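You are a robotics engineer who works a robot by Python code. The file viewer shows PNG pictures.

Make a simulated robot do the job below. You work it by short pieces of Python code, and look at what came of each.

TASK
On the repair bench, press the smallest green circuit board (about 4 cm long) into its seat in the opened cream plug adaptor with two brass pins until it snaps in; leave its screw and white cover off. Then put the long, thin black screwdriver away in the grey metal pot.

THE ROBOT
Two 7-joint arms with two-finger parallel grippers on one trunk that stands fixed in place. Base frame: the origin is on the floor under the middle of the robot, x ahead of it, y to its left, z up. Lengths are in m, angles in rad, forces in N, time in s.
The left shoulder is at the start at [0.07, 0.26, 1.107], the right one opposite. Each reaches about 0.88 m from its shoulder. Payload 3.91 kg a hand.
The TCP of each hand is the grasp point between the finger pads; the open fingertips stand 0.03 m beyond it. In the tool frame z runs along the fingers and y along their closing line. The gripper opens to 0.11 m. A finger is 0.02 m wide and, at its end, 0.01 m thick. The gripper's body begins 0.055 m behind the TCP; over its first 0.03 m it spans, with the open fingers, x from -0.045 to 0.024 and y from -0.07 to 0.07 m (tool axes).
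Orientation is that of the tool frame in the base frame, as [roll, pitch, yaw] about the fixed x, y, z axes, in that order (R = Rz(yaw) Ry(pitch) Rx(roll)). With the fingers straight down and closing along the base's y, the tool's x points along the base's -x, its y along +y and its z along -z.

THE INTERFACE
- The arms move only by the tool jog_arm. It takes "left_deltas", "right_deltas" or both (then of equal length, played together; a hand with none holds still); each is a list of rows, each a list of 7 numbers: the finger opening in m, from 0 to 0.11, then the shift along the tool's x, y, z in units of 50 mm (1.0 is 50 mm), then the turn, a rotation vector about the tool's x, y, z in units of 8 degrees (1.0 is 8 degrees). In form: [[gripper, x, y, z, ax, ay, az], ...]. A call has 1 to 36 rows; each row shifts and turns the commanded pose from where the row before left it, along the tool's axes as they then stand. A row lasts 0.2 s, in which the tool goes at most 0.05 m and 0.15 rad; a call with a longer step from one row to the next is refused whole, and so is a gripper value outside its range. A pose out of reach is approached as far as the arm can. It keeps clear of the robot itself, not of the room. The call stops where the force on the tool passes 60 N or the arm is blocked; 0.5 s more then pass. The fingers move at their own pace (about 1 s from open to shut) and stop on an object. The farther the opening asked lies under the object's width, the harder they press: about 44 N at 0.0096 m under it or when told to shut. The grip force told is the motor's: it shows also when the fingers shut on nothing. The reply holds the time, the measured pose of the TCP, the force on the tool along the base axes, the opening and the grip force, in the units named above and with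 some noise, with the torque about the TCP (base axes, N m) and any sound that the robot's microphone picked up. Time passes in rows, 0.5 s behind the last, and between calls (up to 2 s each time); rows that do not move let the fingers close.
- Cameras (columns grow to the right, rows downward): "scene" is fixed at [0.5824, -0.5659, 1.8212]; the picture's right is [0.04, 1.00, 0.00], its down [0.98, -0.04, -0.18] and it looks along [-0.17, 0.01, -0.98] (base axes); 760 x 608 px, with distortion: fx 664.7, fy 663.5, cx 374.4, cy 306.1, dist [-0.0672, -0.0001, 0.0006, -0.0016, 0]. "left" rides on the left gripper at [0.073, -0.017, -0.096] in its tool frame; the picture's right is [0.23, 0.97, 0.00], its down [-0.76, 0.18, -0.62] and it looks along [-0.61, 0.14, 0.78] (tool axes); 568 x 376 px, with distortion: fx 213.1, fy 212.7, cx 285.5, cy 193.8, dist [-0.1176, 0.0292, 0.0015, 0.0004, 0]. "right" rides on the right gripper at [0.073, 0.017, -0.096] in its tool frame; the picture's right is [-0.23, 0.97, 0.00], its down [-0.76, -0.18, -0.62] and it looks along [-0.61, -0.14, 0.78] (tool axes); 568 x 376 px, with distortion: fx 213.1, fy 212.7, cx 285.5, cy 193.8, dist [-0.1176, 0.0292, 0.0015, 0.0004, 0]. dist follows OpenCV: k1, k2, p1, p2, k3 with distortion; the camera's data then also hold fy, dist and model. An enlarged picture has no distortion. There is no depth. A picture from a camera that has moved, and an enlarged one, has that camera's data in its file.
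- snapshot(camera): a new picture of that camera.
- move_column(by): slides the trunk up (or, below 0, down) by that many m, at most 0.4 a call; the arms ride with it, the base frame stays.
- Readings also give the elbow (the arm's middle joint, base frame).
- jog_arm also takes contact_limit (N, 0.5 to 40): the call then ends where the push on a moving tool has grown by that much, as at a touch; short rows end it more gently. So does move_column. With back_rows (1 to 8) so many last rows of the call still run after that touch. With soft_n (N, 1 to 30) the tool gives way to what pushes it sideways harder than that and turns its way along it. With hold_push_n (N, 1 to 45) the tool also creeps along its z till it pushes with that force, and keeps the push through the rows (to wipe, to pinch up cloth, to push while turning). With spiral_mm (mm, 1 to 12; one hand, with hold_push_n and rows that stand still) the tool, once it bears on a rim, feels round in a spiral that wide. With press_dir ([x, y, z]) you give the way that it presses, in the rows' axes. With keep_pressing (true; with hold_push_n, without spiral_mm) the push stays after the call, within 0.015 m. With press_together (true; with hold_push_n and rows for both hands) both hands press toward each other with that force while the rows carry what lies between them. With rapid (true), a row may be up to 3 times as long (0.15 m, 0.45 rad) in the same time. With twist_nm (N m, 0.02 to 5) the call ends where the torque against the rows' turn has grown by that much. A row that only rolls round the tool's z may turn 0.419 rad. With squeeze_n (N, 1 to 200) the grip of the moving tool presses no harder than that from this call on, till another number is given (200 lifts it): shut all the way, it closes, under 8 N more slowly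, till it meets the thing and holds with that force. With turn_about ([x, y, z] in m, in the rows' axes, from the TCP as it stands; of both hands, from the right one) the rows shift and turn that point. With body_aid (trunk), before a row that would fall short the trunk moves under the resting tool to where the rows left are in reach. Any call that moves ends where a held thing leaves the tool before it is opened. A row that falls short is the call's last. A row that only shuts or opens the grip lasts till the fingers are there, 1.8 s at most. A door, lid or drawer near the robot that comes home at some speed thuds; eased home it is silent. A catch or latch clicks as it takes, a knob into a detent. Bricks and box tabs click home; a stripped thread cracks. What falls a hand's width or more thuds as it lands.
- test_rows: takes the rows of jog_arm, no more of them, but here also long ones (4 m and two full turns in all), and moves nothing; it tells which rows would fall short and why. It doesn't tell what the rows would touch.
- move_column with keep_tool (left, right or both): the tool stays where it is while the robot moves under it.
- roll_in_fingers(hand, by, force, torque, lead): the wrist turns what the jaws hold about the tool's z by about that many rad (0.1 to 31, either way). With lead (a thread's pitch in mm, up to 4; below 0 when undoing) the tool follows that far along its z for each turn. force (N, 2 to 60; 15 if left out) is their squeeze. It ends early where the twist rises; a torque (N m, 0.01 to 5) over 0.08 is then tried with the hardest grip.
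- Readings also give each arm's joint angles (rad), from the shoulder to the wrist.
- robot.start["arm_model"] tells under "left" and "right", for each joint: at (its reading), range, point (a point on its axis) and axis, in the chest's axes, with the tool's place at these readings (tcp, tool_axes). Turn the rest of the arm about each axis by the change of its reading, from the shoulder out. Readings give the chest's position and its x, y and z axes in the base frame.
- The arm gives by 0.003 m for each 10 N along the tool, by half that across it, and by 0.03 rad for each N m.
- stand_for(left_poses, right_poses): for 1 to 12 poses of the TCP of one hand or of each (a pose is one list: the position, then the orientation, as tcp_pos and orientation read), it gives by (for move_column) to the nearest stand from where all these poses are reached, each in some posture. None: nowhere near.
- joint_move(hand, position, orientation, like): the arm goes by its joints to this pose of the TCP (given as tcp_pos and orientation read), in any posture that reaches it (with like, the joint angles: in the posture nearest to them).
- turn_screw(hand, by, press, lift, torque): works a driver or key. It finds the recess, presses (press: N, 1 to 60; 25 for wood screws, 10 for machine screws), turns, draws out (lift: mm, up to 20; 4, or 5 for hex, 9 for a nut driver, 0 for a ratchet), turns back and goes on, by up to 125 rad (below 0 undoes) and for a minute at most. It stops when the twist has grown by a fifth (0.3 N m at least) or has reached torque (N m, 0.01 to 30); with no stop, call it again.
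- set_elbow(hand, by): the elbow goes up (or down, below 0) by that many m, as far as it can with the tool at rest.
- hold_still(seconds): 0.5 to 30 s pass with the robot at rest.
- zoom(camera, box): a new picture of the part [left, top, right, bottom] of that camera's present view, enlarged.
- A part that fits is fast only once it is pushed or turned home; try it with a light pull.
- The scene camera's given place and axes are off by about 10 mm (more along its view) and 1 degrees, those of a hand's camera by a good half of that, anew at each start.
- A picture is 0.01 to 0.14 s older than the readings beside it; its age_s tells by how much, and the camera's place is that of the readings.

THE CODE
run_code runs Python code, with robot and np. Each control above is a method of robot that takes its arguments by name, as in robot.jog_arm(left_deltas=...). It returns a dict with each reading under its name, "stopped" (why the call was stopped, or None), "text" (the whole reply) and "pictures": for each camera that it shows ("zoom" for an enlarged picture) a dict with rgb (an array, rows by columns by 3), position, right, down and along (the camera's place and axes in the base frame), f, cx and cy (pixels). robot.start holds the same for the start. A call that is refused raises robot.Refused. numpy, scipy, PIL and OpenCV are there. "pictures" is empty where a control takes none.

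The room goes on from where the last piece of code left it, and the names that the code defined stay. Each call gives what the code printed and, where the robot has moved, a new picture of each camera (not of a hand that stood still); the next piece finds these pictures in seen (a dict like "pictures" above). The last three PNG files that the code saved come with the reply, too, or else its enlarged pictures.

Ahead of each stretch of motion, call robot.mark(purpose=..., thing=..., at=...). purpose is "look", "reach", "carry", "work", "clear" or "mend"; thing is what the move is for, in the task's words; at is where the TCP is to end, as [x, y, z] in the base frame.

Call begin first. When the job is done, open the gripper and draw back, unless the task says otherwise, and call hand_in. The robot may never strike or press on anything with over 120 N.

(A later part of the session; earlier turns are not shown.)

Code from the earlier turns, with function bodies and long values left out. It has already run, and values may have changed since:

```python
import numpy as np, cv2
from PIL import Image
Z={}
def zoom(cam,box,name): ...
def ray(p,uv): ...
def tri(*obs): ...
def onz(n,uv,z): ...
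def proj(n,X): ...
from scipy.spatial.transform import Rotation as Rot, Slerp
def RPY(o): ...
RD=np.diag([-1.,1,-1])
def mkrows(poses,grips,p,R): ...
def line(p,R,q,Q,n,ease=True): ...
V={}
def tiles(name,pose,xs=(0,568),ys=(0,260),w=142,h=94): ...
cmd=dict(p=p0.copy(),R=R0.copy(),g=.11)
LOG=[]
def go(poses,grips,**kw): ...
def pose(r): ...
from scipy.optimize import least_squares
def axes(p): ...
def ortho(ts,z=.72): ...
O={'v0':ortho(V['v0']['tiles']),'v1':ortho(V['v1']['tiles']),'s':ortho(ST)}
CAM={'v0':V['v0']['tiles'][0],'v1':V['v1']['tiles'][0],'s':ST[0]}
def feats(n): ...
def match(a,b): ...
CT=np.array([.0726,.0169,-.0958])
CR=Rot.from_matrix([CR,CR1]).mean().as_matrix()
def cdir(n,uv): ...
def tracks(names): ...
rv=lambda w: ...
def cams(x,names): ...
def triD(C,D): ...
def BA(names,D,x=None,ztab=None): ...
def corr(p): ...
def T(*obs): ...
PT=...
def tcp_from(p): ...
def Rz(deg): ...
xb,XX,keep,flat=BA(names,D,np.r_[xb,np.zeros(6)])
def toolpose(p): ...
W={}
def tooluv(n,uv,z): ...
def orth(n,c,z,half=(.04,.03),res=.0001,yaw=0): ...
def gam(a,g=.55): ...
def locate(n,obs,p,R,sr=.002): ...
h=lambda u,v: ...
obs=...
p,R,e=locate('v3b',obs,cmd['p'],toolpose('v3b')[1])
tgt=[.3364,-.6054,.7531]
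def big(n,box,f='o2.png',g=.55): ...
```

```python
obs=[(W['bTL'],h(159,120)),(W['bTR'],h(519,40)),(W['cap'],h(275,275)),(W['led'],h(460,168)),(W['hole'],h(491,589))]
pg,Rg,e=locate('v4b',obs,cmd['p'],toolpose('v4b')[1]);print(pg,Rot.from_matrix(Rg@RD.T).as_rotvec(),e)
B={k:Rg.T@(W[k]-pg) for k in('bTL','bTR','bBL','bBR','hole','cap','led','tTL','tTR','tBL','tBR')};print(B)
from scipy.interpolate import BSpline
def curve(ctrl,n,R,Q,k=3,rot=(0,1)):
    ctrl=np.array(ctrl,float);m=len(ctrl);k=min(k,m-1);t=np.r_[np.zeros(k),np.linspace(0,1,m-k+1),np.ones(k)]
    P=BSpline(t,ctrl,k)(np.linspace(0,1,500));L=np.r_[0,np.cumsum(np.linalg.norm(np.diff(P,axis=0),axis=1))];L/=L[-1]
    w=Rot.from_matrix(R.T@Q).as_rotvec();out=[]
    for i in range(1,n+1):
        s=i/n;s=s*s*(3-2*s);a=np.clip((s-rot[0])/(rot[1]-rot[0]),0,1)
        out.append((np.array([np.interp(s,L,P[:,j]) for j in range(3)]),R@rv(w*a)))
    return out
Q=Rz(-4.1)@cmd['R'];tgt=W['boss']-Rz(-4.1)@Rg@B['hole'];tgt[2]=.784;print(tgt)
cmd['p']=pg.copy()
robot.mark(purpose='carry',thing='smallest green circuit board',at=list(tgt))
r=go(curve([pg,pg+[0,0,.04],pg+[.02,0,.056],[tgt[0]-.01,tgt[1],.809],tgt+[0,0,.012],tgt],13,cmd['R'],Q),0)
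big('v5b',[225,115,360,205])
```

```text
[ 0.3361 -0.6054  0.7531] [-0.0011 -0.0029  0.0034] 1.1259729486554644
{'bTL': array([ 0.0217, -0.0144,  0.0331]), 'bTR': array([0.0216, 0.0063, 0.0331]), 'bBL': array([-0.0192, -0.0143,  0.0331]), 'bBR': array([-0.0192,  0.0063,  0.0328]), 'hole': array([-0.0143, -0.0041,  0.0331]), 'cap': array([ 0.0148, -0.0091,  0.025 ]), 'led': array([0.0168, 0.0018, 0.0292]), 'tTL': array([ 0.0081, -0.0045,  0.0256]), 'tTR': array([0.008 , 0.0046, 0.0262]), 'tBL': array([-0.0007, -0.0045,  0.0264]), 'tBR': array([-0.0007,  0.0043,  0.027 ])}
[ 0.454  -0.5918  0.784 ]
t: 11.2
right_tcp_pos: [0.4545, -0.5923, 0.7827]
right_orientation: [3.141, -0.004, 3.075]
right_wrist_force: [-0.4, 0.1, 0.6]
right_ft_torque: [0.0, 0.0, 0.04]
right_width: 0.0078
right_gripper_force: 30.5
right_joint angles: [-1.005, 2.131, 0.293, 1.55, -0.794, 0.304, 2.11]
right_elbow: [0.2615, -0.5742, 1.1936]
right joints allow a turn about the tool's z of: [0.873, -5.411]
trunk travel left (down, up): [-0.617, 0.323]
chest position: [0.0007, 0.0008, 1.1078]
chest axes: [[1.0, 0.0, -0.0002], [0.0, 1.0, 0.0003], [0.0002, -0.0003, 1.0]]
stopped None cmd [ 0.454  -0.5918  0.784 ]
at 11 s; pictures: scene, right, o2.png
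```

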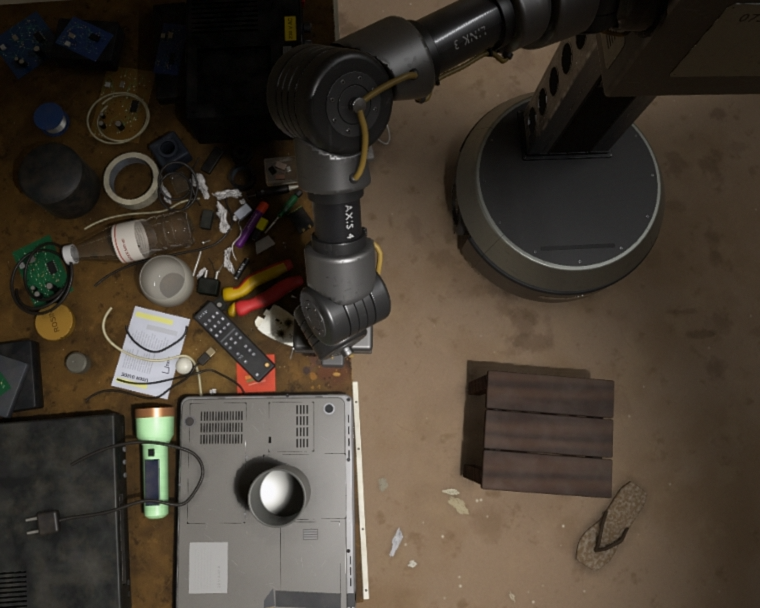

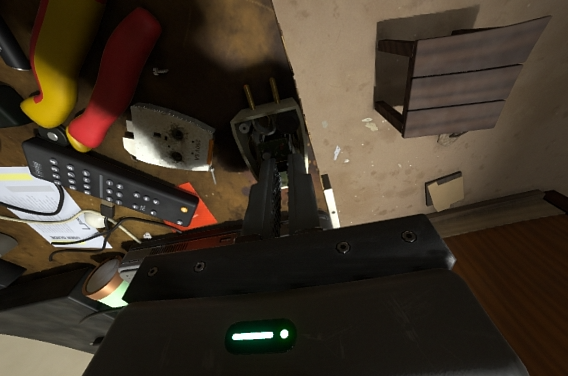

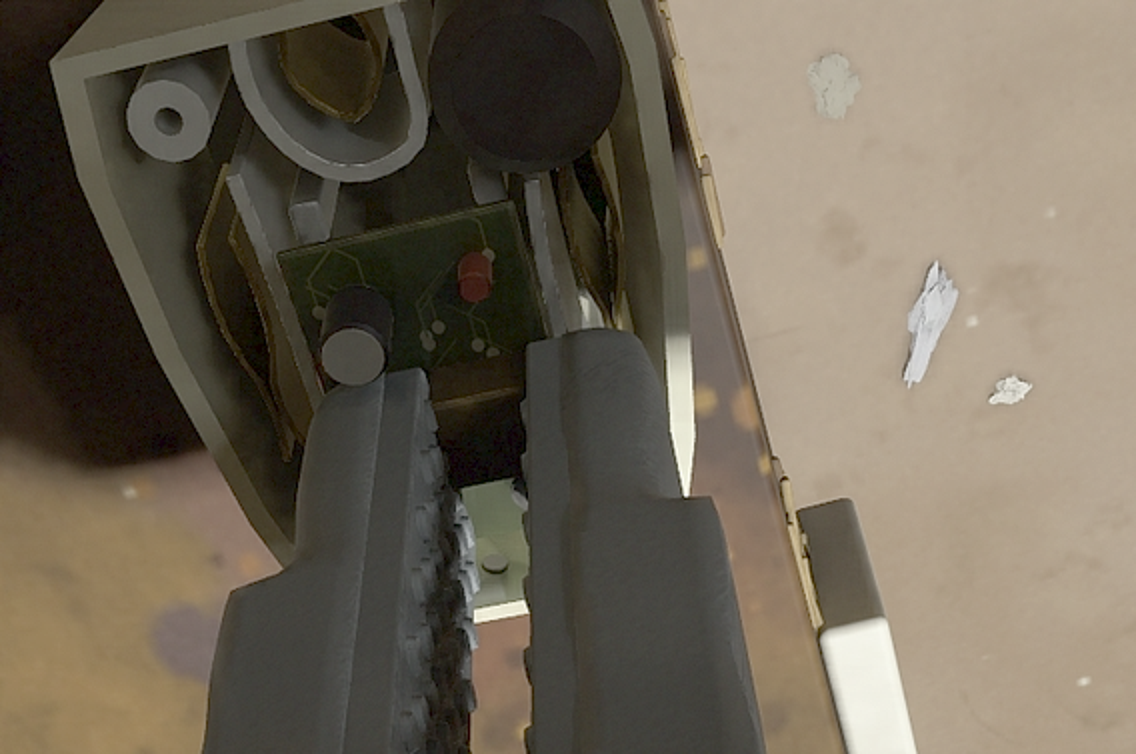

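```python
tiles('v5',pose(r));CAM['v5']=V['v5']['tiles'][0];O['v5']=ortho(V['v5']['tiles']);feats('v5')
names=['s','v0','v1','v2','v5'];D=tracks(names);xb,XX,keep,flat=BA(names,D,np.r_[xb,np.zeros(6)])
for k,uv in dict(aTL=h(50,65),boss2=h(168,121),postL=h(310,224),ribL0=h(233,178),ribR0=h(532,181)).items(): PT[k].append(('v5b',uv))
for k,o in PT.items(): W[k],e=T(*o);print(k,W[k],e)
p5,R5=toolpose('v5b');print(p5,Rot.from_matrix(R5@RD.T).as_rotvec())
obs=[(W['bTL'],h(159,120)),(W['bTR'],h(519,40)),(W['cap'],h(275,275)),(W['led'],h(460,168)),(W['hole'],h(491,589))]
pg,Rg,e=locate('v4b',obs,pg,toolpose('v4b')[1]);B={k:Rg.T@(W[k]-pg) for k in B}
for k in B: print(k,B[k],p5+R5@B[k],proj(corr('v5b'),p5+R5@B[k])*2+.5)
big('v5c',[245,135,335,195])
big('v5d',[222,85,327,155],'o3.png')
```

```text
v5 15
0 1364 0.00011828383573834531 [ 0.0088  0.0031 -0.0095 -0.0014 -0.0004 -0.0007  0.01    0.0007  0.72  ]
(np.int64(219), array([-0.0033, -0.0003,  0.721 ])) 224
1 1313 0.00010882456337106342 [ 0.0084  0.0031 -0.009  -0.0011 -0.0006 -0.0009  0.0099  0.0006  0.72  ]
(np.int64(215), array([-0.0002,  0.001 ,  0.7204])) 220
2 1274 0.0001039395572308879 [ 0.0084  0.003  -0.0087 -0.0017 -0.0005 -0.0005  0.0099  0.0006  0.7195]
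(np.int64(214), array([-0.0021,  0.0008,  0.7209])) 217
3 1269 0.00010501685458524933 [ 0.0083  0.003  -0.0086 -0.0017 -0.0004 -0.0006  0.0099  0.0006  0.7193]
(np.int64(213), array([-0.0021,  0.0008,  0.7209])) 217
4 1268 0.00010470574992963015 [ 0.0083  0.003  -0.0086 -0.0016 -0.0004 -0.0006  0.0099  0.0006  0.7193]
[[ 0.0088  0.0026 -0.0169  0.0264  0.0084 -0.0086]
 [ 0.0001  0.0001  0.0002  0.0007  0.0002  0.0002]
 [-0.0007 -0.0004 -0.0006  0.0004  0.0003 -0.    ]
 [ 0.0011  0.0005  0.0002 -0.0001 -0.0006  0.0008]
 [-0.0004 -0.0002  0.0004 -0.001   0.0001 -0.0008]]
bTL [ 0.3147 -0.6198  0.7197] [0.1, 0.1, 0.1, 0.1]
bTR [ 0.3147 -0.5991  0.7196] [0.1, 0.3, 0.1, 0.2]
bBR [ 0.3556 -0.5988  0.7201] [0.1, 0.1, 0.0]
bBL [ 0.3556 -0.6194  0.7198] [0.3, 0.3, 0.2, 0.1]
hole [ 0.3507 -0.6093  0.7197] [0.2, 0.2, 0.2, 0.1]
tTL [ 0.3283 -0.6097  0.7272] [0.1, 0.2, 0.2, 0.2]
tTR [ 0.3283 -0.6007  0.7266] [0.3, 0.5, 0.2, 0.1]
tBR [ 0.337  -0.6009  0.7258] [0.1, 0.2, 0.0, 0.1]
tBL [ 0.3371 -0.6097  0.7264] [0.1, 0.0, 0.1, 0.1]
cap [ 0.3216 -0.6145  0.7278] [0.1, 0.1, 0.1, 0.0]
led [ 0.3196 -0.6035  0.7236] [0.1, 0.1, 0.1, 0.1]
ind [ 0.3425 -0.6034  0.7211] [0.1, 0.2, 0.1, 0.2]
ic [ 0.3417 -0.6153  0.7212] [0.2, 0.2, 0.1, 0.1]
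aTL [ 0.4129 -0.6168  0.7441] [0.0, 0.2, 0.1, 0.2]
aBL [ 0.4781 -0.6152  0.7441] [0.2, 0.1, 0.2]
aTR [ 0.4161 -0.569   0.7439] [0.1, 0.1]
aBR [ 0.4805 -0.5792  0.7446] [0.1, 0.1]
boss [ 0.4683 -0.5965  0.7386] [0.0, 0.1, 0.1]
boss2 [ 0.4209 -0.6099  0.7426] [0.1, 0.1, 0.0, 0.1]
postL [ 0.435  -0.6028  0.7382] [0.1, 0.0, 0.1, 0.1]
postR [ 0.4361 -0.5858  0.7388] [0.1, 0.1]
ribL0 [ 0.4273 -0.6065  0.7424] [0.1, 0.1, 0.0, 0.1]
ribL1 [ 0.4666 -0.6116  0.7417] [0.1, 0.2, 0.2]
ribR0 [ 0.4353 -0.5813  0.7412] [0.3, 0.7, 0.5]
ribR1 [ 0.4687 -0.5812  0.742 ] [0.1, 0.1]
knob [ 0.4257 -0.5795  0.7451] [0.0, 0.0]
U [ 0.4304 -0.5959  0.7439] [0.3, 0.3]
pot [ 0.6775 -0.6776  0.8583] [0.4, 0.4]
[ 0.4547 -0.5905  0.783 ] [ 0.0005  0.0038 -0.0683]
bTL [ 0.0217 -0.0144  0.033 ] [ 0.4319 -0.6034  0.75  ] [277.9218 253.1216]
bTR [0.0217 0.0062 0.0331] [ 0.4334 -0.5828  0.75  ] [513.0701 202.0109]
bBL [-0.0192 -0.0142  0.0331] [ 0.4727 -0.606   0.7498] [406.1516 621.2862]
bBR [-0.0192  0.0063  0.0328] [ 0.4742 -0.5855  0.7501] [607.7714 586.0164]
hole [-0.0143 -0.0041  0.0331] [ 0.4686 -0.5956  0.7498] [493.0798 564.0568]
cap [ 0.0148 -0.0092  0.0249] [ 0.4393 -0.5986  0.7581] [353.1615 357.363 ]
led [0.0168 0.0018 0.0292] [ 0.438  -0.5875  0.7538] [474.9168 285.7152]
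tTL [ 0.0081 -0.0045  0.0256] [ 0.4462 -0.5944  0.7574] [427.8547 409.5763]
tTR [0.008  0.0046 0.0262] [ 0.4469 -0.5854  0.7568] [529.8379 385.8057]
tBL [-0.0007 -0.0045  0.0264] [ 0.455  -0.595   0.7566] [452.556  488.0219]
tBR [-0.0007  0.0043  0.027 ] [ 0.4556 -0.5862  0.756 ] [548.5131 465.299 ]
at 11 s; pictures: o2.png, o3.png
```

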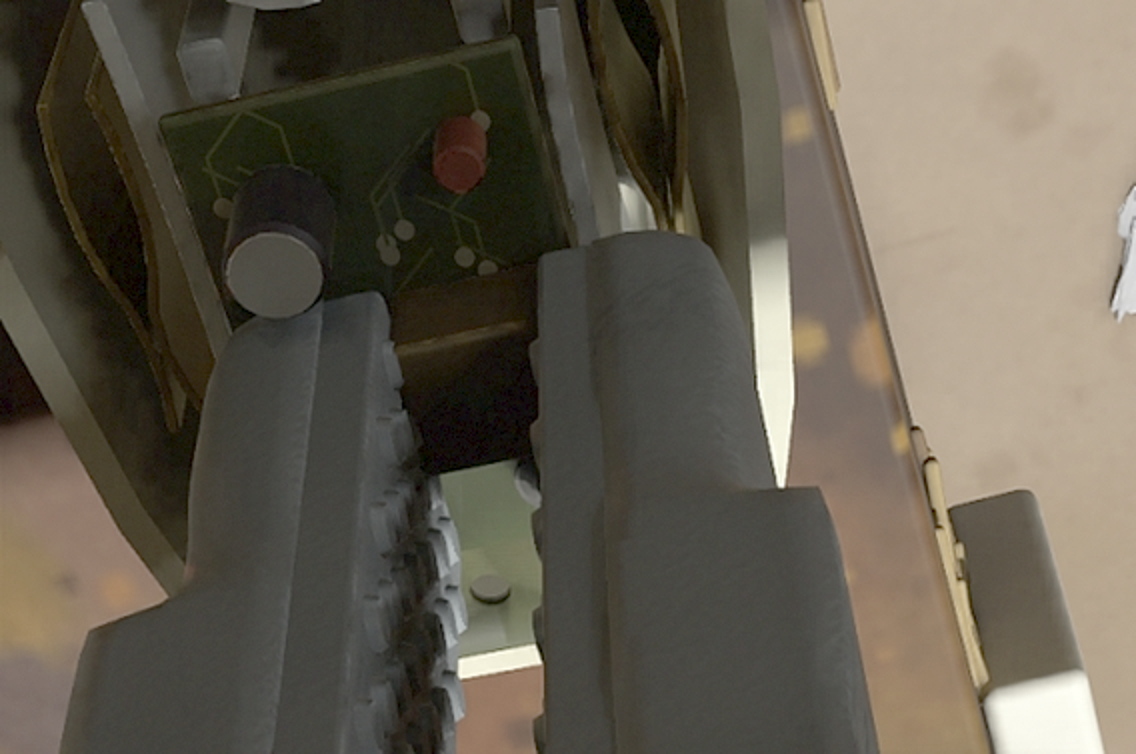

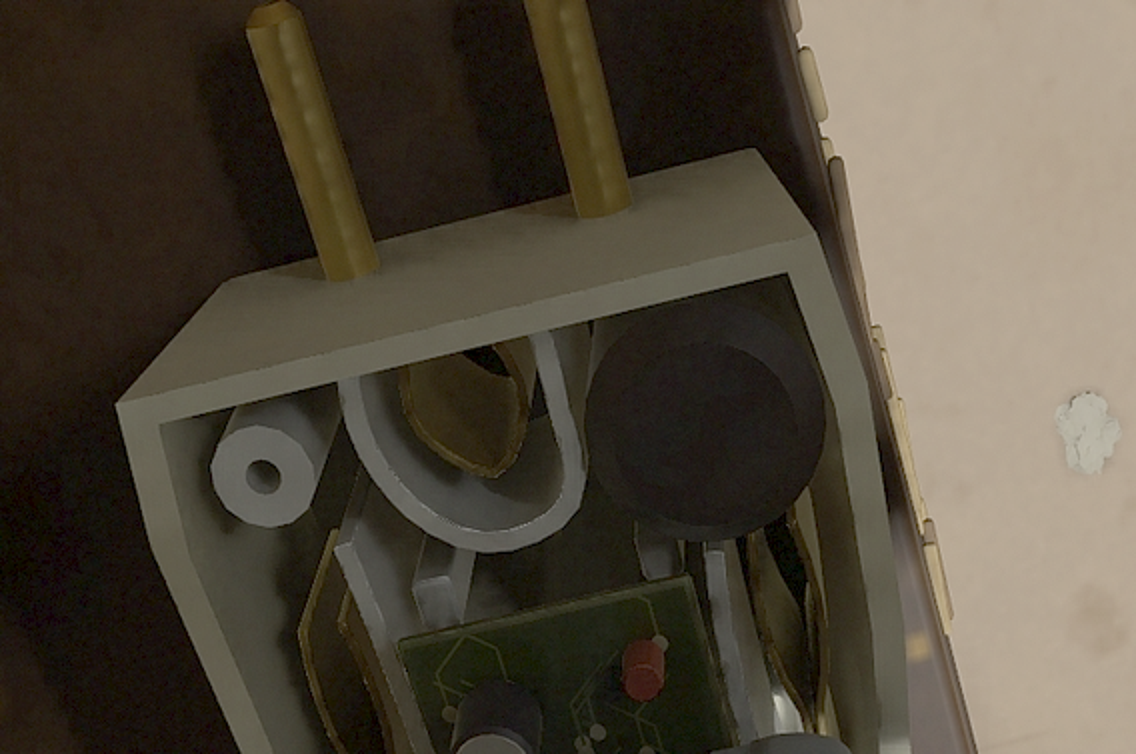

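```python
cmd['p']=p5.copy()
a=p5+[-.0001,-.0009,-.002]
ps=[a+[0,0,-d] for d in(0,.0018,.0034,.0048,.006,.007,.0078,.0085)]
robot.mark(purpose='carry',thing='smallest green circuit board',at=list(ps[-1]))
r=go([(q,cmd['R']) for q in ps],0,contact_limit=4)
big('v6b',[225,115,360,205]);big('v6c',[245,135,335,195],'o3.png')
```

```text
t: 13.1
right_tcp_pos: [0.4544, -0.593, 0.7735]
right_orientation: [3.141, -0.002, 3.075]
right_wrist_force: [-1.2, -0.3, 4.1]
right_ft_torque: [-0.02, 0.04, -0.02]
right_width: 0.0078
right_gripper_force: 29.6
right_joint angles: [-1.035, 2.131, 0.298, 1.539, -0.773, 0.298, 2.108]
right_elbow: [0.2637, -0.5774, 1.1884]
right joints allow a turn about the tool's z of: [0.873, -5.411]
trunk travel left (down, up): [-0.617, 0.323]
chest position: [0.0005, 0.0011, 1.1078]
chest axes: [[1.0, 0.0, 0.0], [0.0, 1.0, 0.0001], [0.0, -0.0001, 1.0]]
stopped None cmd [ 0.4546 -0.5914  0.7725]
at 13 s; pictures: scene, right, o2.png, o3.png
```

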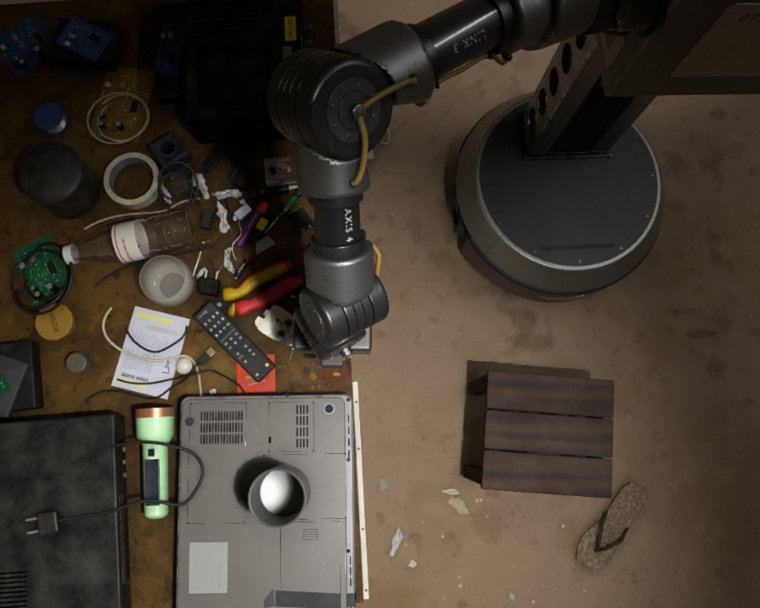

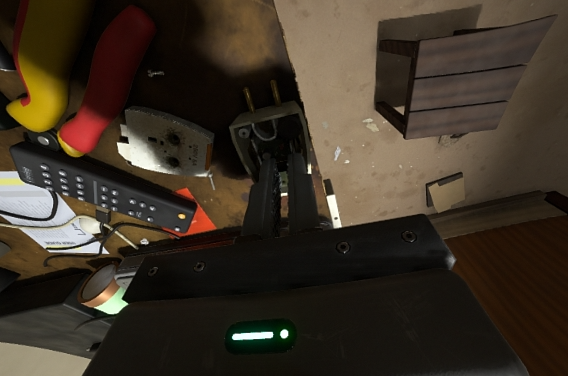

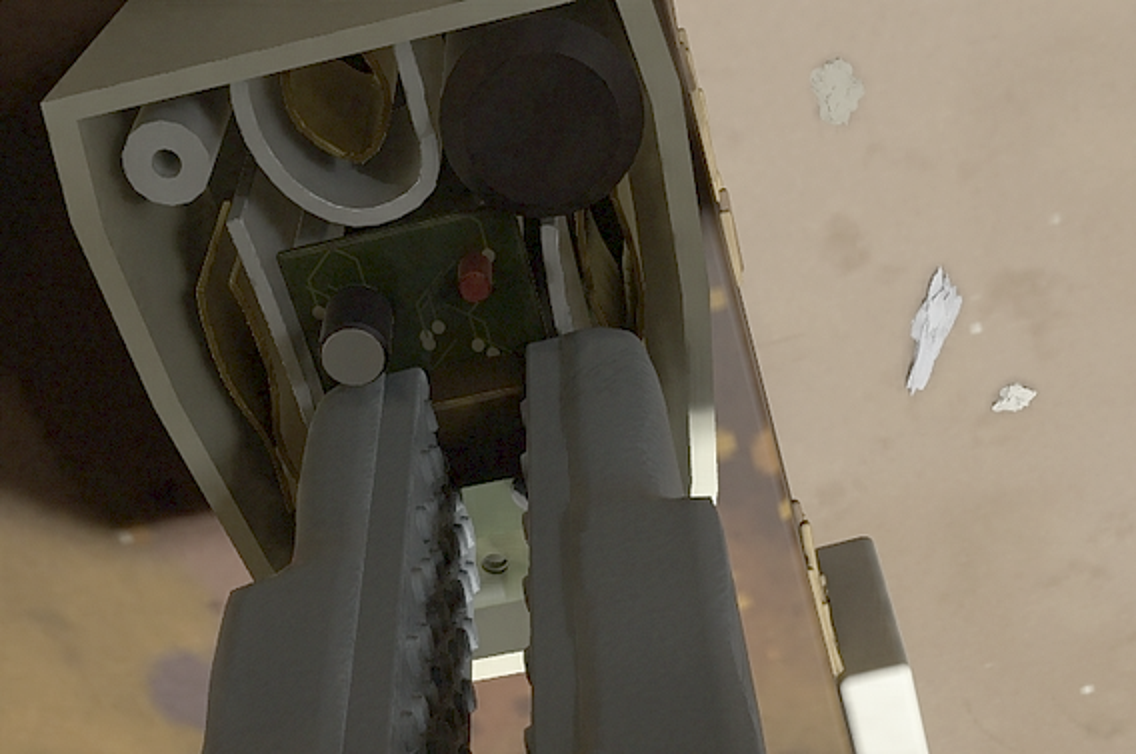

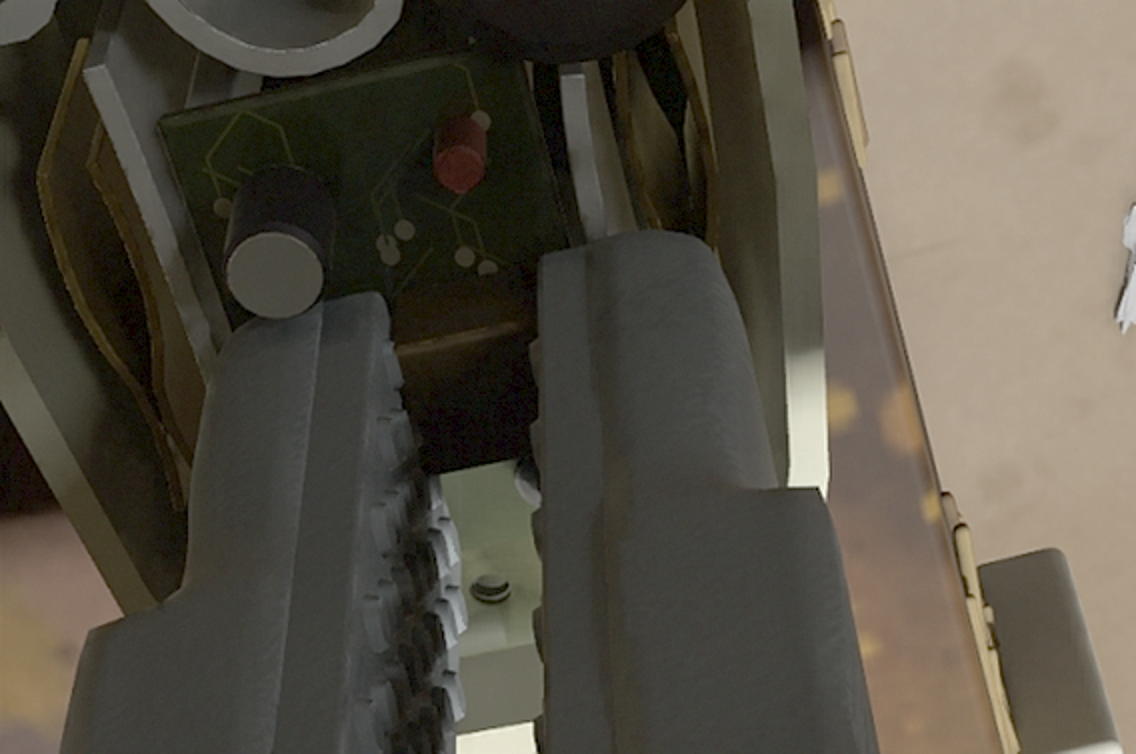

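```python
obs=[(W['aTL'],h(41,104)),(W['boss2'],h(166,162)),(W['ribL0'],h(235,222)),(W['knob'],h(551,112))]
p6,R6,e=locate('v6b',obs,cmd['p'],R5,sr=.001);print(p6,Rot.from_matrix(R6@RD.T).as_rotvec(),e)
for k in('hole','bTL','bTR'): print(k,p6+R6@B[k])
print(W['boss'])
big('v6h',[272,172,300,191])
```

```text
[ 0.4558 -0.5929  0.7705] [ 0.0009  0.0037 -0.0693] 4.0745709152100185
hole [ 0.4696 -0.598   0.7373]
bTL [ 0.4329 -0.6058  0.7376]
bTR [ 0.4345 -0.5852  0.7375]
[ 0.4683 -0.5965  0.7386]
at 13 s; pictures: o2.png
```

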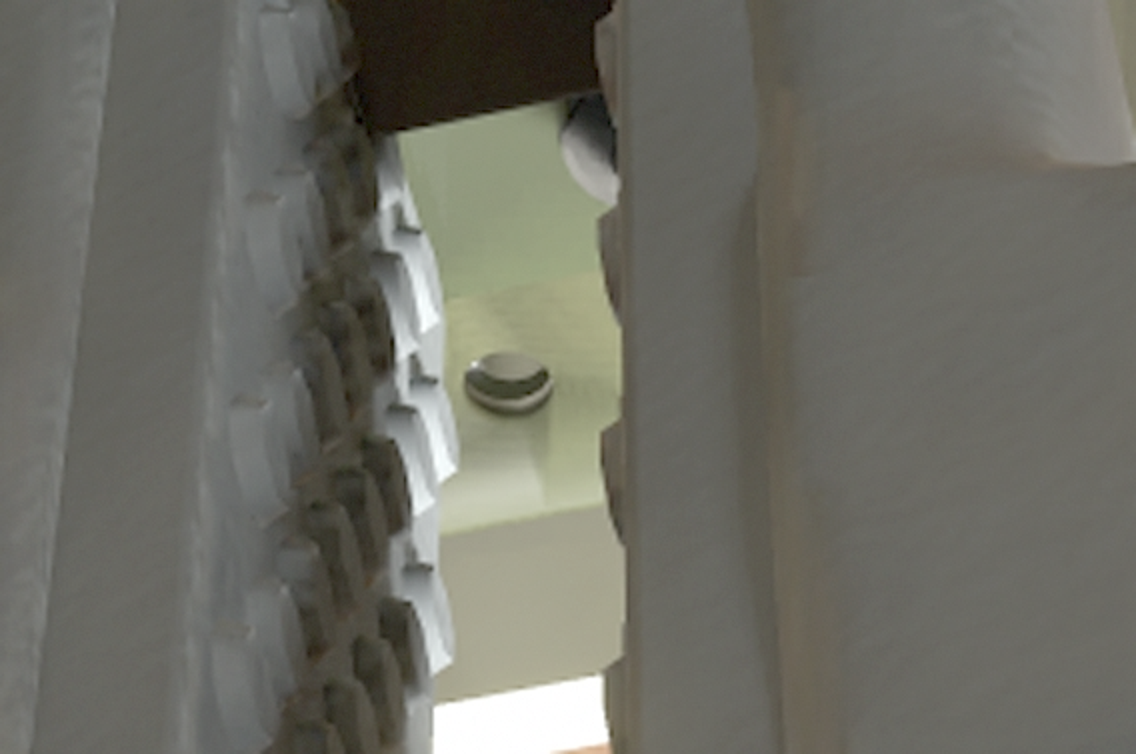

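```python
W['aTR']=onz(corr('v5d'),h(817,236),.7440);W['ribR0']=onz(corr('v5b'),h(532,181),.7424);print(W['aTR'],W['ribR0'])
obs=[(W['aTL'],h(41,104)),(W['boss2'],h(166,162)),(W['ribL0'],h(235,222)),(W['ribR0'],h(549,225))]
p6,R6,e=locate('v6b',obs,cmd['p'],R5,sr=.001);print(p6,e,p6+R6@B['hole'])
robot.mark(purpose='work',thing='smallest green circuit board',at=[.4545,-.5917,.7725])
r=go([(cmd['p'],cmd['R'])]*6,0,hold_push_n=16)
big('v7b',[225,115,360,205]);big('v7h',[272,172,300,191],'o3.png')
```

```text
[ 0.4162 -0.5691  0.744 ] [ 0.4352 -0.5816  0.7424]
[ 0.4546 -0.5919  0.7733] 0.8209788233027315 [ 0.4685 -0.5969  0.7401]
t: 14.5
right_tcp_pos: [0.4546, -0.5925, 0.7734]
right_orientation: [-3.14, -0.001, 3.075]
right_wrist_force: [-2.4, -2.7, 15.0]
right_mean force: [-0.94, -2.5, 13.3]
right_ft_torque: [0.05, 0.11, 0.02]
right_width: 0.0078
right_gripper_force: 30.1
right_joint angles: [-1.044, 2.133, 0.302, 1.532, -0.77, 0.3, 2.108]
right_elbow: [0.2653, -0.5771, 1.1873]
right joints allow a turn about the tool's z of: [0.873, -5.585]
trunk travel left (down, up): [-0.617, 0.323]
chest position: [0.0001, 0.0005, 1.1061]
chest axes: [[1.0, -0.0001, 0.0012], [0.0001, 1.0, -0.001], [-0.0012, 0.001, 1.0]]
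stopped None cmd [ 0.4546 -0.5914  0.7725]
at 15 s; pictures: scene, o2.png, o3.png
```

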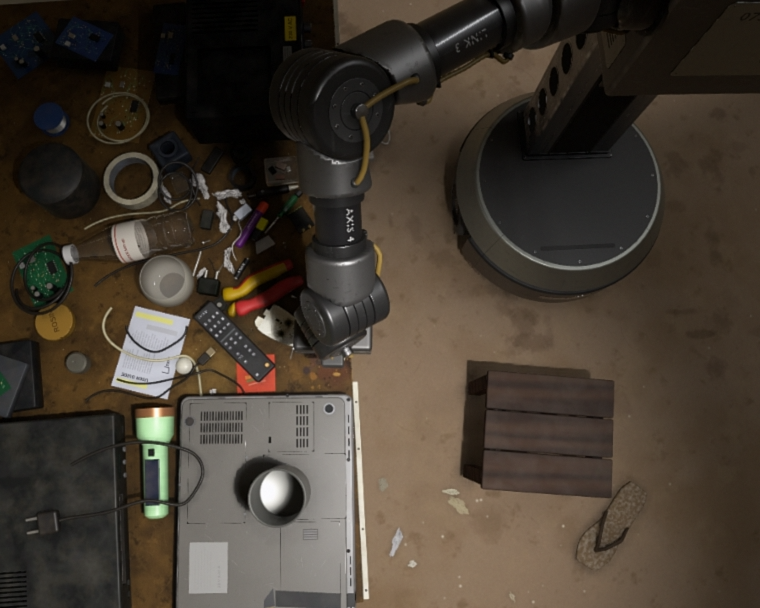

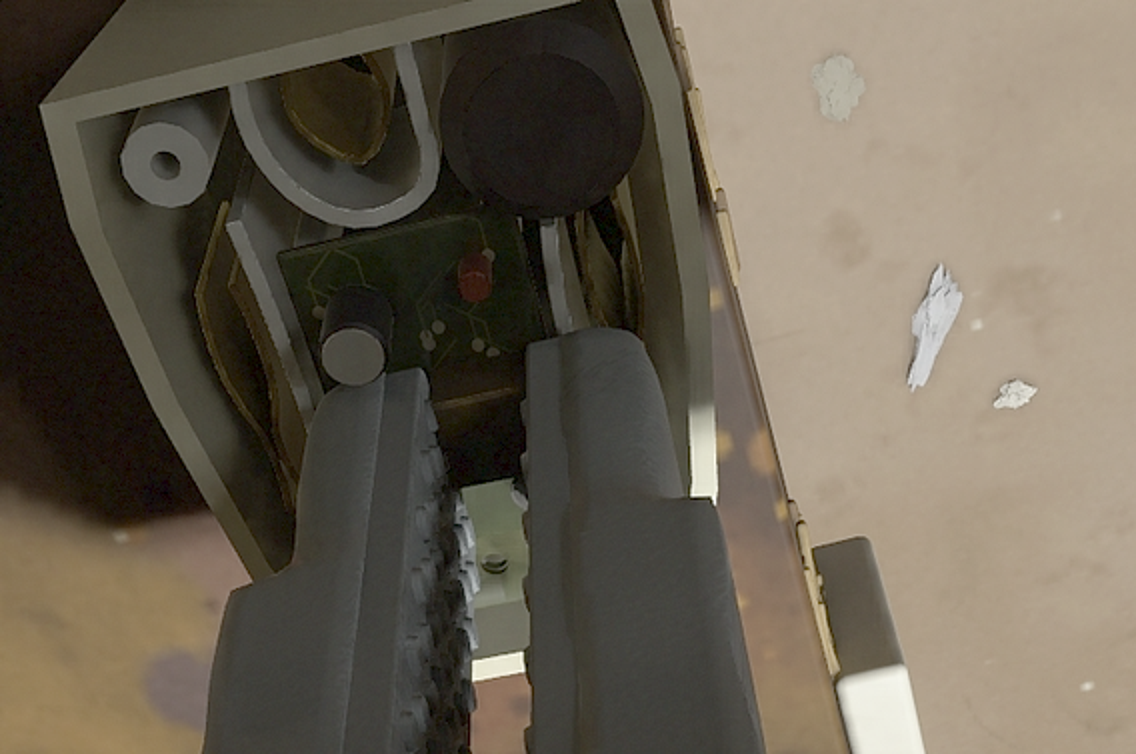

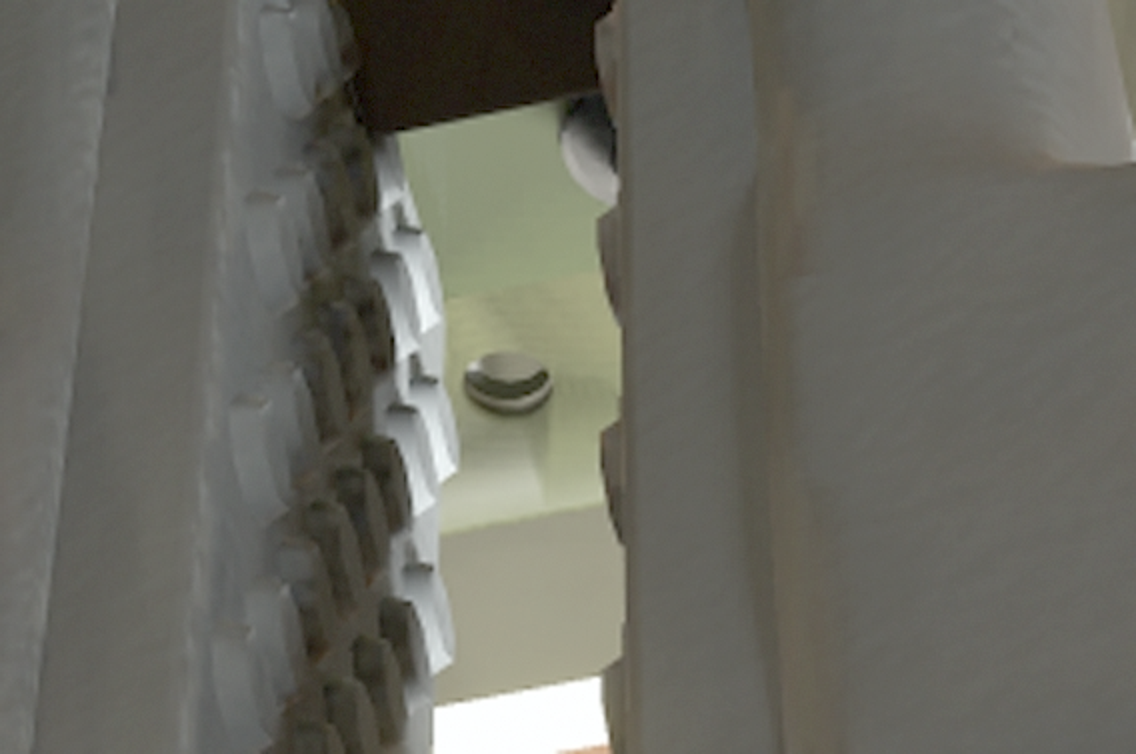

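```python
for q in LOG[-2:]: print(q.keys());print(q['text']);print()
```

```text
dict_keys(['stopped', 'text', 't', 'left_tcp_pos', 'left_orientation', 'left_wrist_force', 'left_ft_torque', 'left_width', 'left_gripper_force', 'left_joint angles', 'left_elbow', 'right_tcp_pos', 'right_orientation', 'right_wrist_force', 'right_ft_torque', 'right_width', 'right_gripper_force', 'right_joint angles', 'right_elbow', "right joints allow a turn about the tool's z of", 'trunk travel left (down, up)', 'chest position', 'chest axes', 'pictures'])
t: 13.1
left_tcp_pos: [0.4554, -0.0338, 1.1847]
left_orientation: [3.14, 0.001, 3.141]
left_wrist_force: [-0.3, 0.5, -1.4]
left_ft_torque: [0.04, -0.01, -0.05]
left_width: 0.11
left_gripper_force: 0.1
left_joint angles: [2.721, -0.192, -2.286, 1.433, -0.62, 1.23, -2.88]
left_elbow: [0.2412, 0.1655, 1.4333]
right_tcp_pos: [0.4544, -0.593, 0.7735]
right_orientation: [3.141, -0.002, 3.075]
right_wrist_force: [-1.2, -0.3, 4.1]
right_ft_torque: [-0.02, 0.04, -0.02]
right_width: 0.0078
right_gripper_force: 29.6
right_joint angles: [-1.035, 2.131, 0.298, 1.539, -0.773, 0.298, 2.108]
right_elbow: [0.2637, -0.5774, 1.1884]
right joints allow a turn about the tool's z of: [0.873, -5.411]
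trunk travel left (down, up): [-0.617, 0.323]
chest position: [0.0005, 0.0011, 1.1078]
chest axes: [[1.0, 0.0, 0.0], [0.0, 1.0, 0.0001], [0.0, -0.0001, 1.0]]

dict_keys(['stopped', 'text', 't', 'left_tcp_pos', 'left_orientation', 'left_wrist_force', 'left_mean force', 'left_ft_torque', 'left_width', 'left_gripper_force', 'left_joint angles', 'left_elbow', 'right_tcp_pos', 'right_orientation', 'right_wrist_force', 'right_mean force', 'right_ft_torque', 'right_width', 'right_gripper_force', 'right_joint angles', 'right_elbow', "right joints allow a turn about the tool's z of", 'trunk travel left (down, up)', 'chest position', 'chest axes', 'pictures'])
t: 14.5
left_tcp_pos: [0.4544, -0.0311, 1.1843]
left_orientation: [3.14, 0.001, 3.141]
left_wrist_force: [0.9, -0.1, -0.1]
left_mean force: [-0.08, -0.01, 0.21]
left_ft_torque: [-0.03, 0.01, 0.04]
left_width: 0.11
left_gripper_force: 0.1
left_joint angles: [2.721, -0.19, -2.286, 1.433, -0.62, 1.23, -2.88]
left_elbow: [0.2412, 0.1655, 1.4333]
right_tcp_pos: [0.4546, -0.5925, 0.7734]
right_orientation: [-3.14, -0.001, 3.075]
right_wrist_force: [-2.4, -2.7, 15.0]
right_mean force: [-0.94, -2.5, 13.3]
right_ft_torque: [0.05, 0.11, 0.02]
right_width: 0.0078
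right_gripper_force: 30.1
right_joint angles: [-1.044, 2.133, 0.302, 1.532, -0.77, 0.3, 2.108]
right_elbow: [0.2653, -0.5771, 1.1873]
right joints allow a turn about the tool's z of: [0.873, -5.585]
trunk travel left (down, up): [-0.617, 0.323]
chest position: [0.0001, 0.0005, 1.1061]
chest axes: [[1.0, -0.0001, 0.0012], [0.0001, 1.0, -0.001], [-0.0012, 0.001, 1.0]]
at 15 s; pictures: none, as the robot has not moved
```

```python
robot.mark(purpose='work',thing='smallest green circuit board',at=[.4545,-.5917,.7725])
r=go([(cmd['p'],cmd['R'])]*7,0,hold_push_n=28,squeeze_n=40)
big('v8b',[225,115,360,205]);big('v8h',[272,172,300,191],'o3.png')
```

```text
t: 16.3
right_tcp_pos: [0.4546, -0.5913, 0.7729]
right_orientation: [-3.141, 0.002, 3.077]
right_wrist_force: [-1.1, -2.6, 28.1]
right_mean force: [-1.55, -3.02, 25.49]
right_ft_torque: [0.13, 0.13, -0.02]
right_width: 0.0078
right_gripper_force: 30.2
right_joint angles: [-1.047, 2.133, 0.304, 1.531, -0.764, 0.298, 2.107]
right_elbow: [0.265, -0.5759, 1.1848]
right joints allow a turn about the tool's z of: [0.873, -5.585]
trunk travel left (down, up): [-0.617, 0.323]
chest position: [-0.0019, 0.0022, 1.1066]
chest axes: [[1.0, 0.0, 0.002], [0.0001, 1.0, -0.0021], [-0.002, 0.0021, 1.0]]
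stopped None cmd [ 0.4546 -0.5914  0.7725]
at 16 s; pictures: scene, o2.png, o3.png
```

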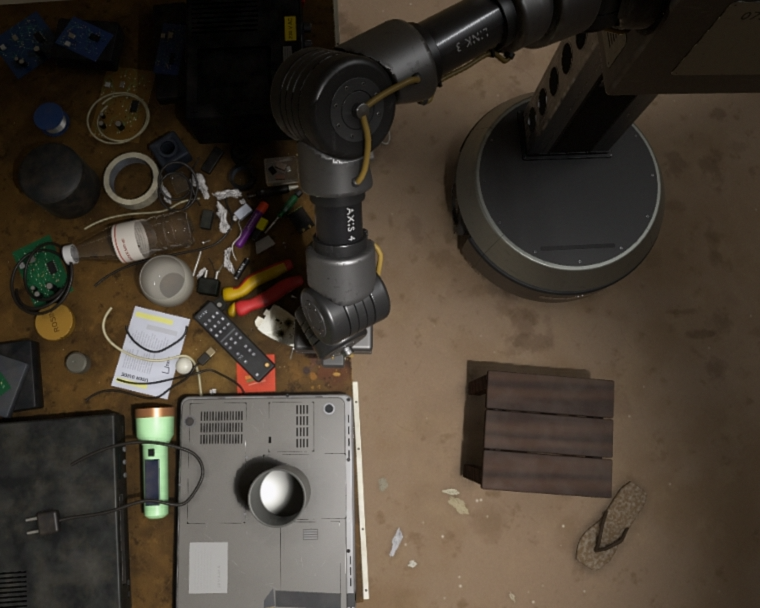

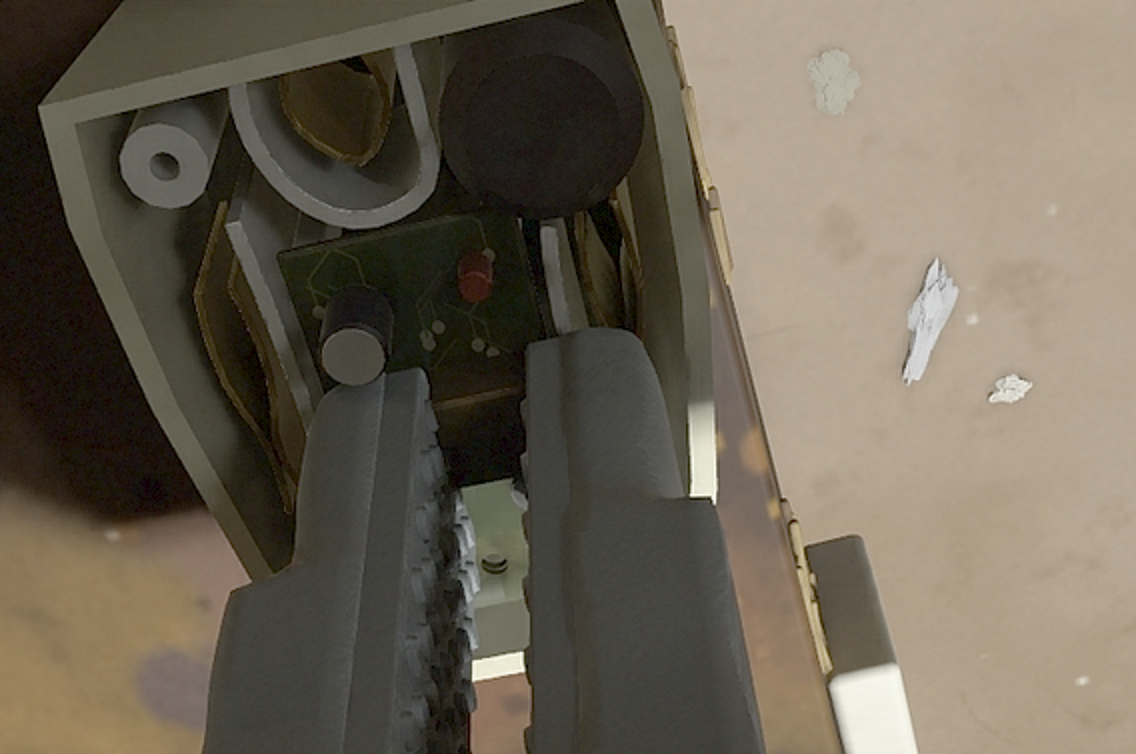

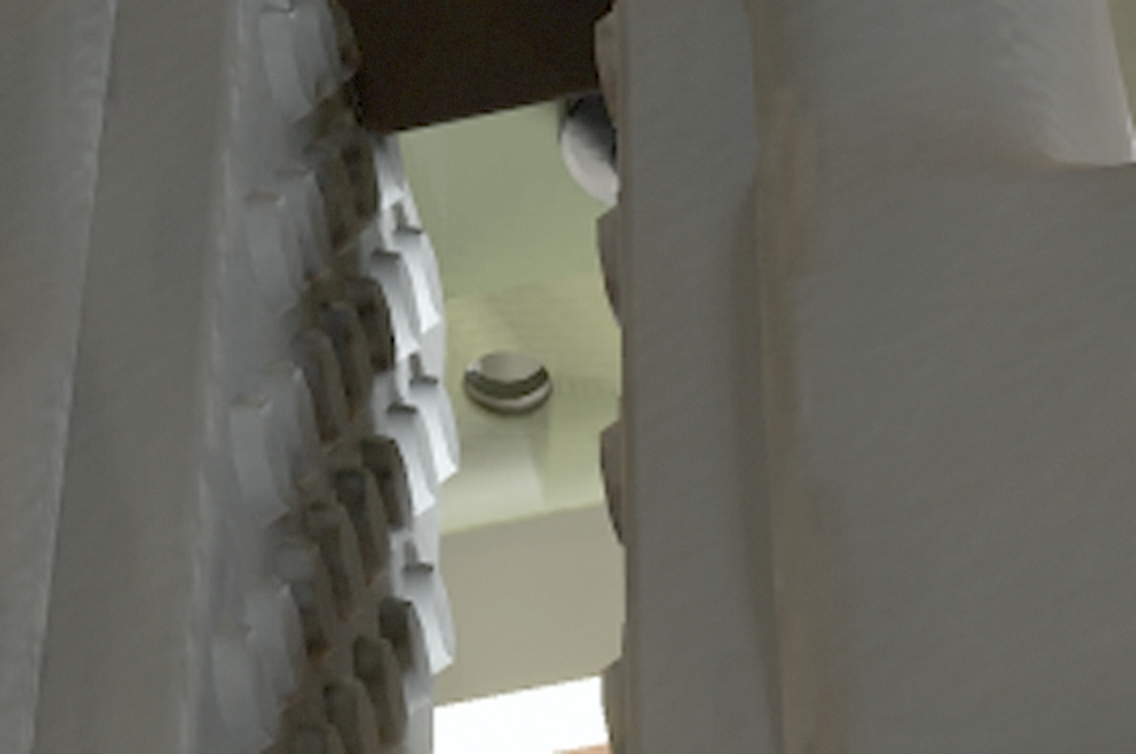

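```python
def show(r): print('\n'.join(l for l in r['text'].split('\n') if not l.startswith('left')))
r=robot.hold_still(seconds=.5);show(r)
```

```text
t: 16.8
right_tcp_pos: [0.4546, -0.5911, 0.7729]
right_orientation: [-3.141, 0.002, 3.077]
right_wrist_force: [-1.5, -2.8, 25.7]
right_mean force: [-1.15, -3.4, 26.8]
right_ft_torque: [0.1, 0.17, 0.06]
right_width: 0.0078
right_gripper_force: 29.7
right_joint angles: [-1.047, 2.133, 0.304, 1.531, -0.764, 0.298, 2.107]
right_elbow: [0.265, -0.5759, 1.1848]
trunk travel left (down, up): [-0.617, 0.323]
chest position: [-0.002, 0.0023, 1.1066]
chest axes: [[1.0, 0.0, 0.0021], [0.0, 1.0, -0.0023], [-0.0021, 0.0023, 1.0]]
at 17 s; pictures: scene
```

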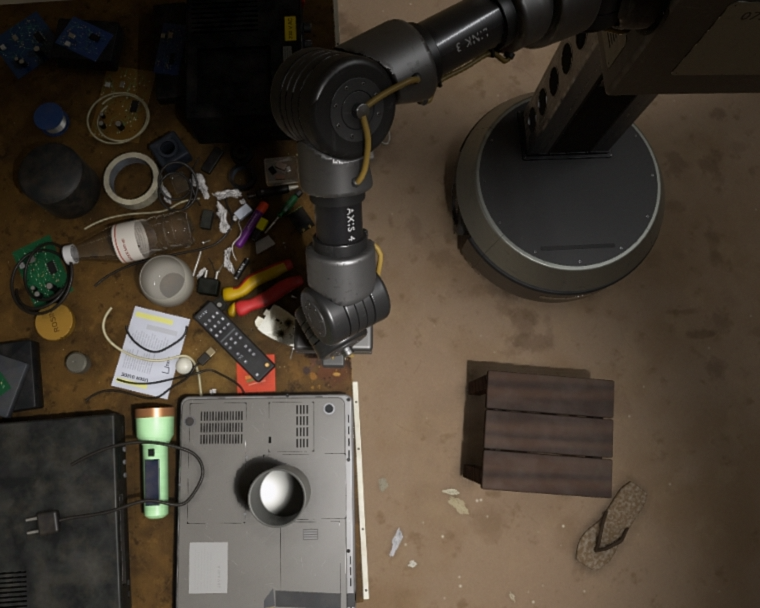

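```python
def rel(d,n,g,**kw):
    return go(line(cmd['p'],cmd['R'],cmd['p']+np.array(d),cmd['R'],n,ease=False),g,**kw)
robot.mark(purpose='work',thing='smallest green circuit board',at=[.4545,-.5917,.7755])
r=rel([0,0,.003],2,0)
big('v9b',[225,115,360,205])
```

```text
t: 17.6
right_tcp_pos: [0.4549, -0.591, 0.773]
right_orientation: [3.141, 0.0, 3.077]
right_wrist_force: [-2.4, -0.7, 21.1]
right_ft_torque: [0.14, 0.11, 0.03]
right_width: 0.0078
right_gripper_force: 30.0
right_joint angles: [-1.044, 2.131, 0.304, 1.534, -0.766, 0.297, 2.107]
right_elbow: [0.265, -0.5759, 1.1848]
right joints allow a turn about the tool's z of: [0.873, -5.585]
trunk travel left (down, up): [-0.617, 0.323]
chest position: [-0.0007, 0.001, 1.1056]
chest axes: [[1.0, 0.0, 0.0013], [0.0, 1.0, -0.0014], [-0.0013, 0.0014, 1.0]]
stopped None cmd [ 0.4546 -0.5914  0.7755]
at 18 s; pictures: scene, o2.png
```

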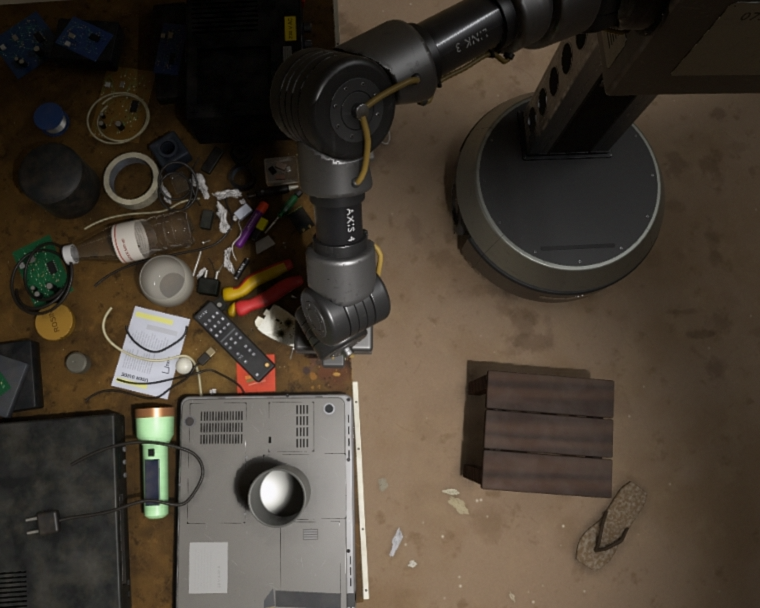

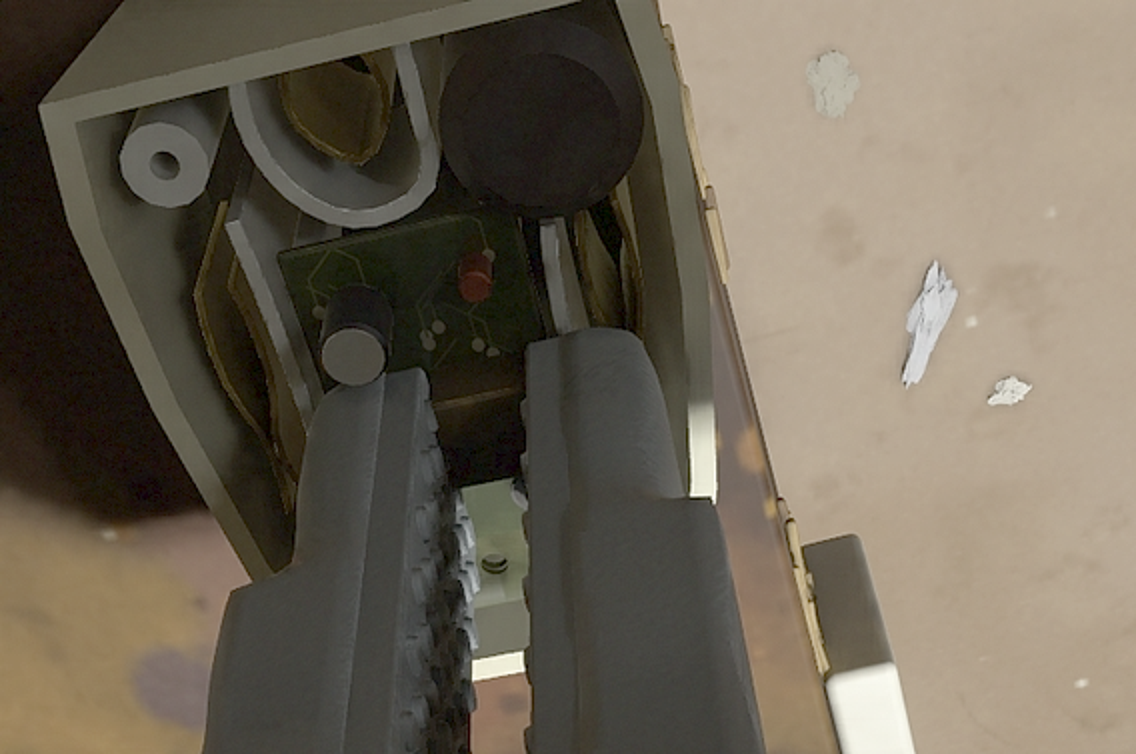

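```python
r=rel([0,0,.0095],5,0)
big('v10b',[225,115,360,205]);big('v10h',[272,172,300,191],'o3.png')
```

```text
t: 18.8
right_tcp_pos: [0.4545, -0.5918, 0.7734]
right_orientation: [3.141, 0.0, 3.075]
right_wrist_force: [-0.1, 0.4, 1.8]
right_ft_torque: [0.06, 0.02, -0.01]
right_width: 0.0078
right_gripper_force: 29.4
right_joint angles: [-1.033, 2.128, 0.3, 1.543, -0.771, 0.293, 2.108]
right_elbow: [0.2635, -0.5757, 1.1881]
right joints allow a turn about the tool's z of: [0.873, -5.411]
trunk travel left (down, up): [-0.617, 0.323]
chest position: [-0.0005, 0.0001, 1.1057]
chest axes: [[1.0, 0.0003, -0.0001], [-0.0003, 1.0, 0.0001], [0.0001, -0.0001, 1.0]]
stopped None cmd [ 0.4546 -0.5914  0.785 ]
at 19 s; pictures: scene, o2.png, o3.png
```

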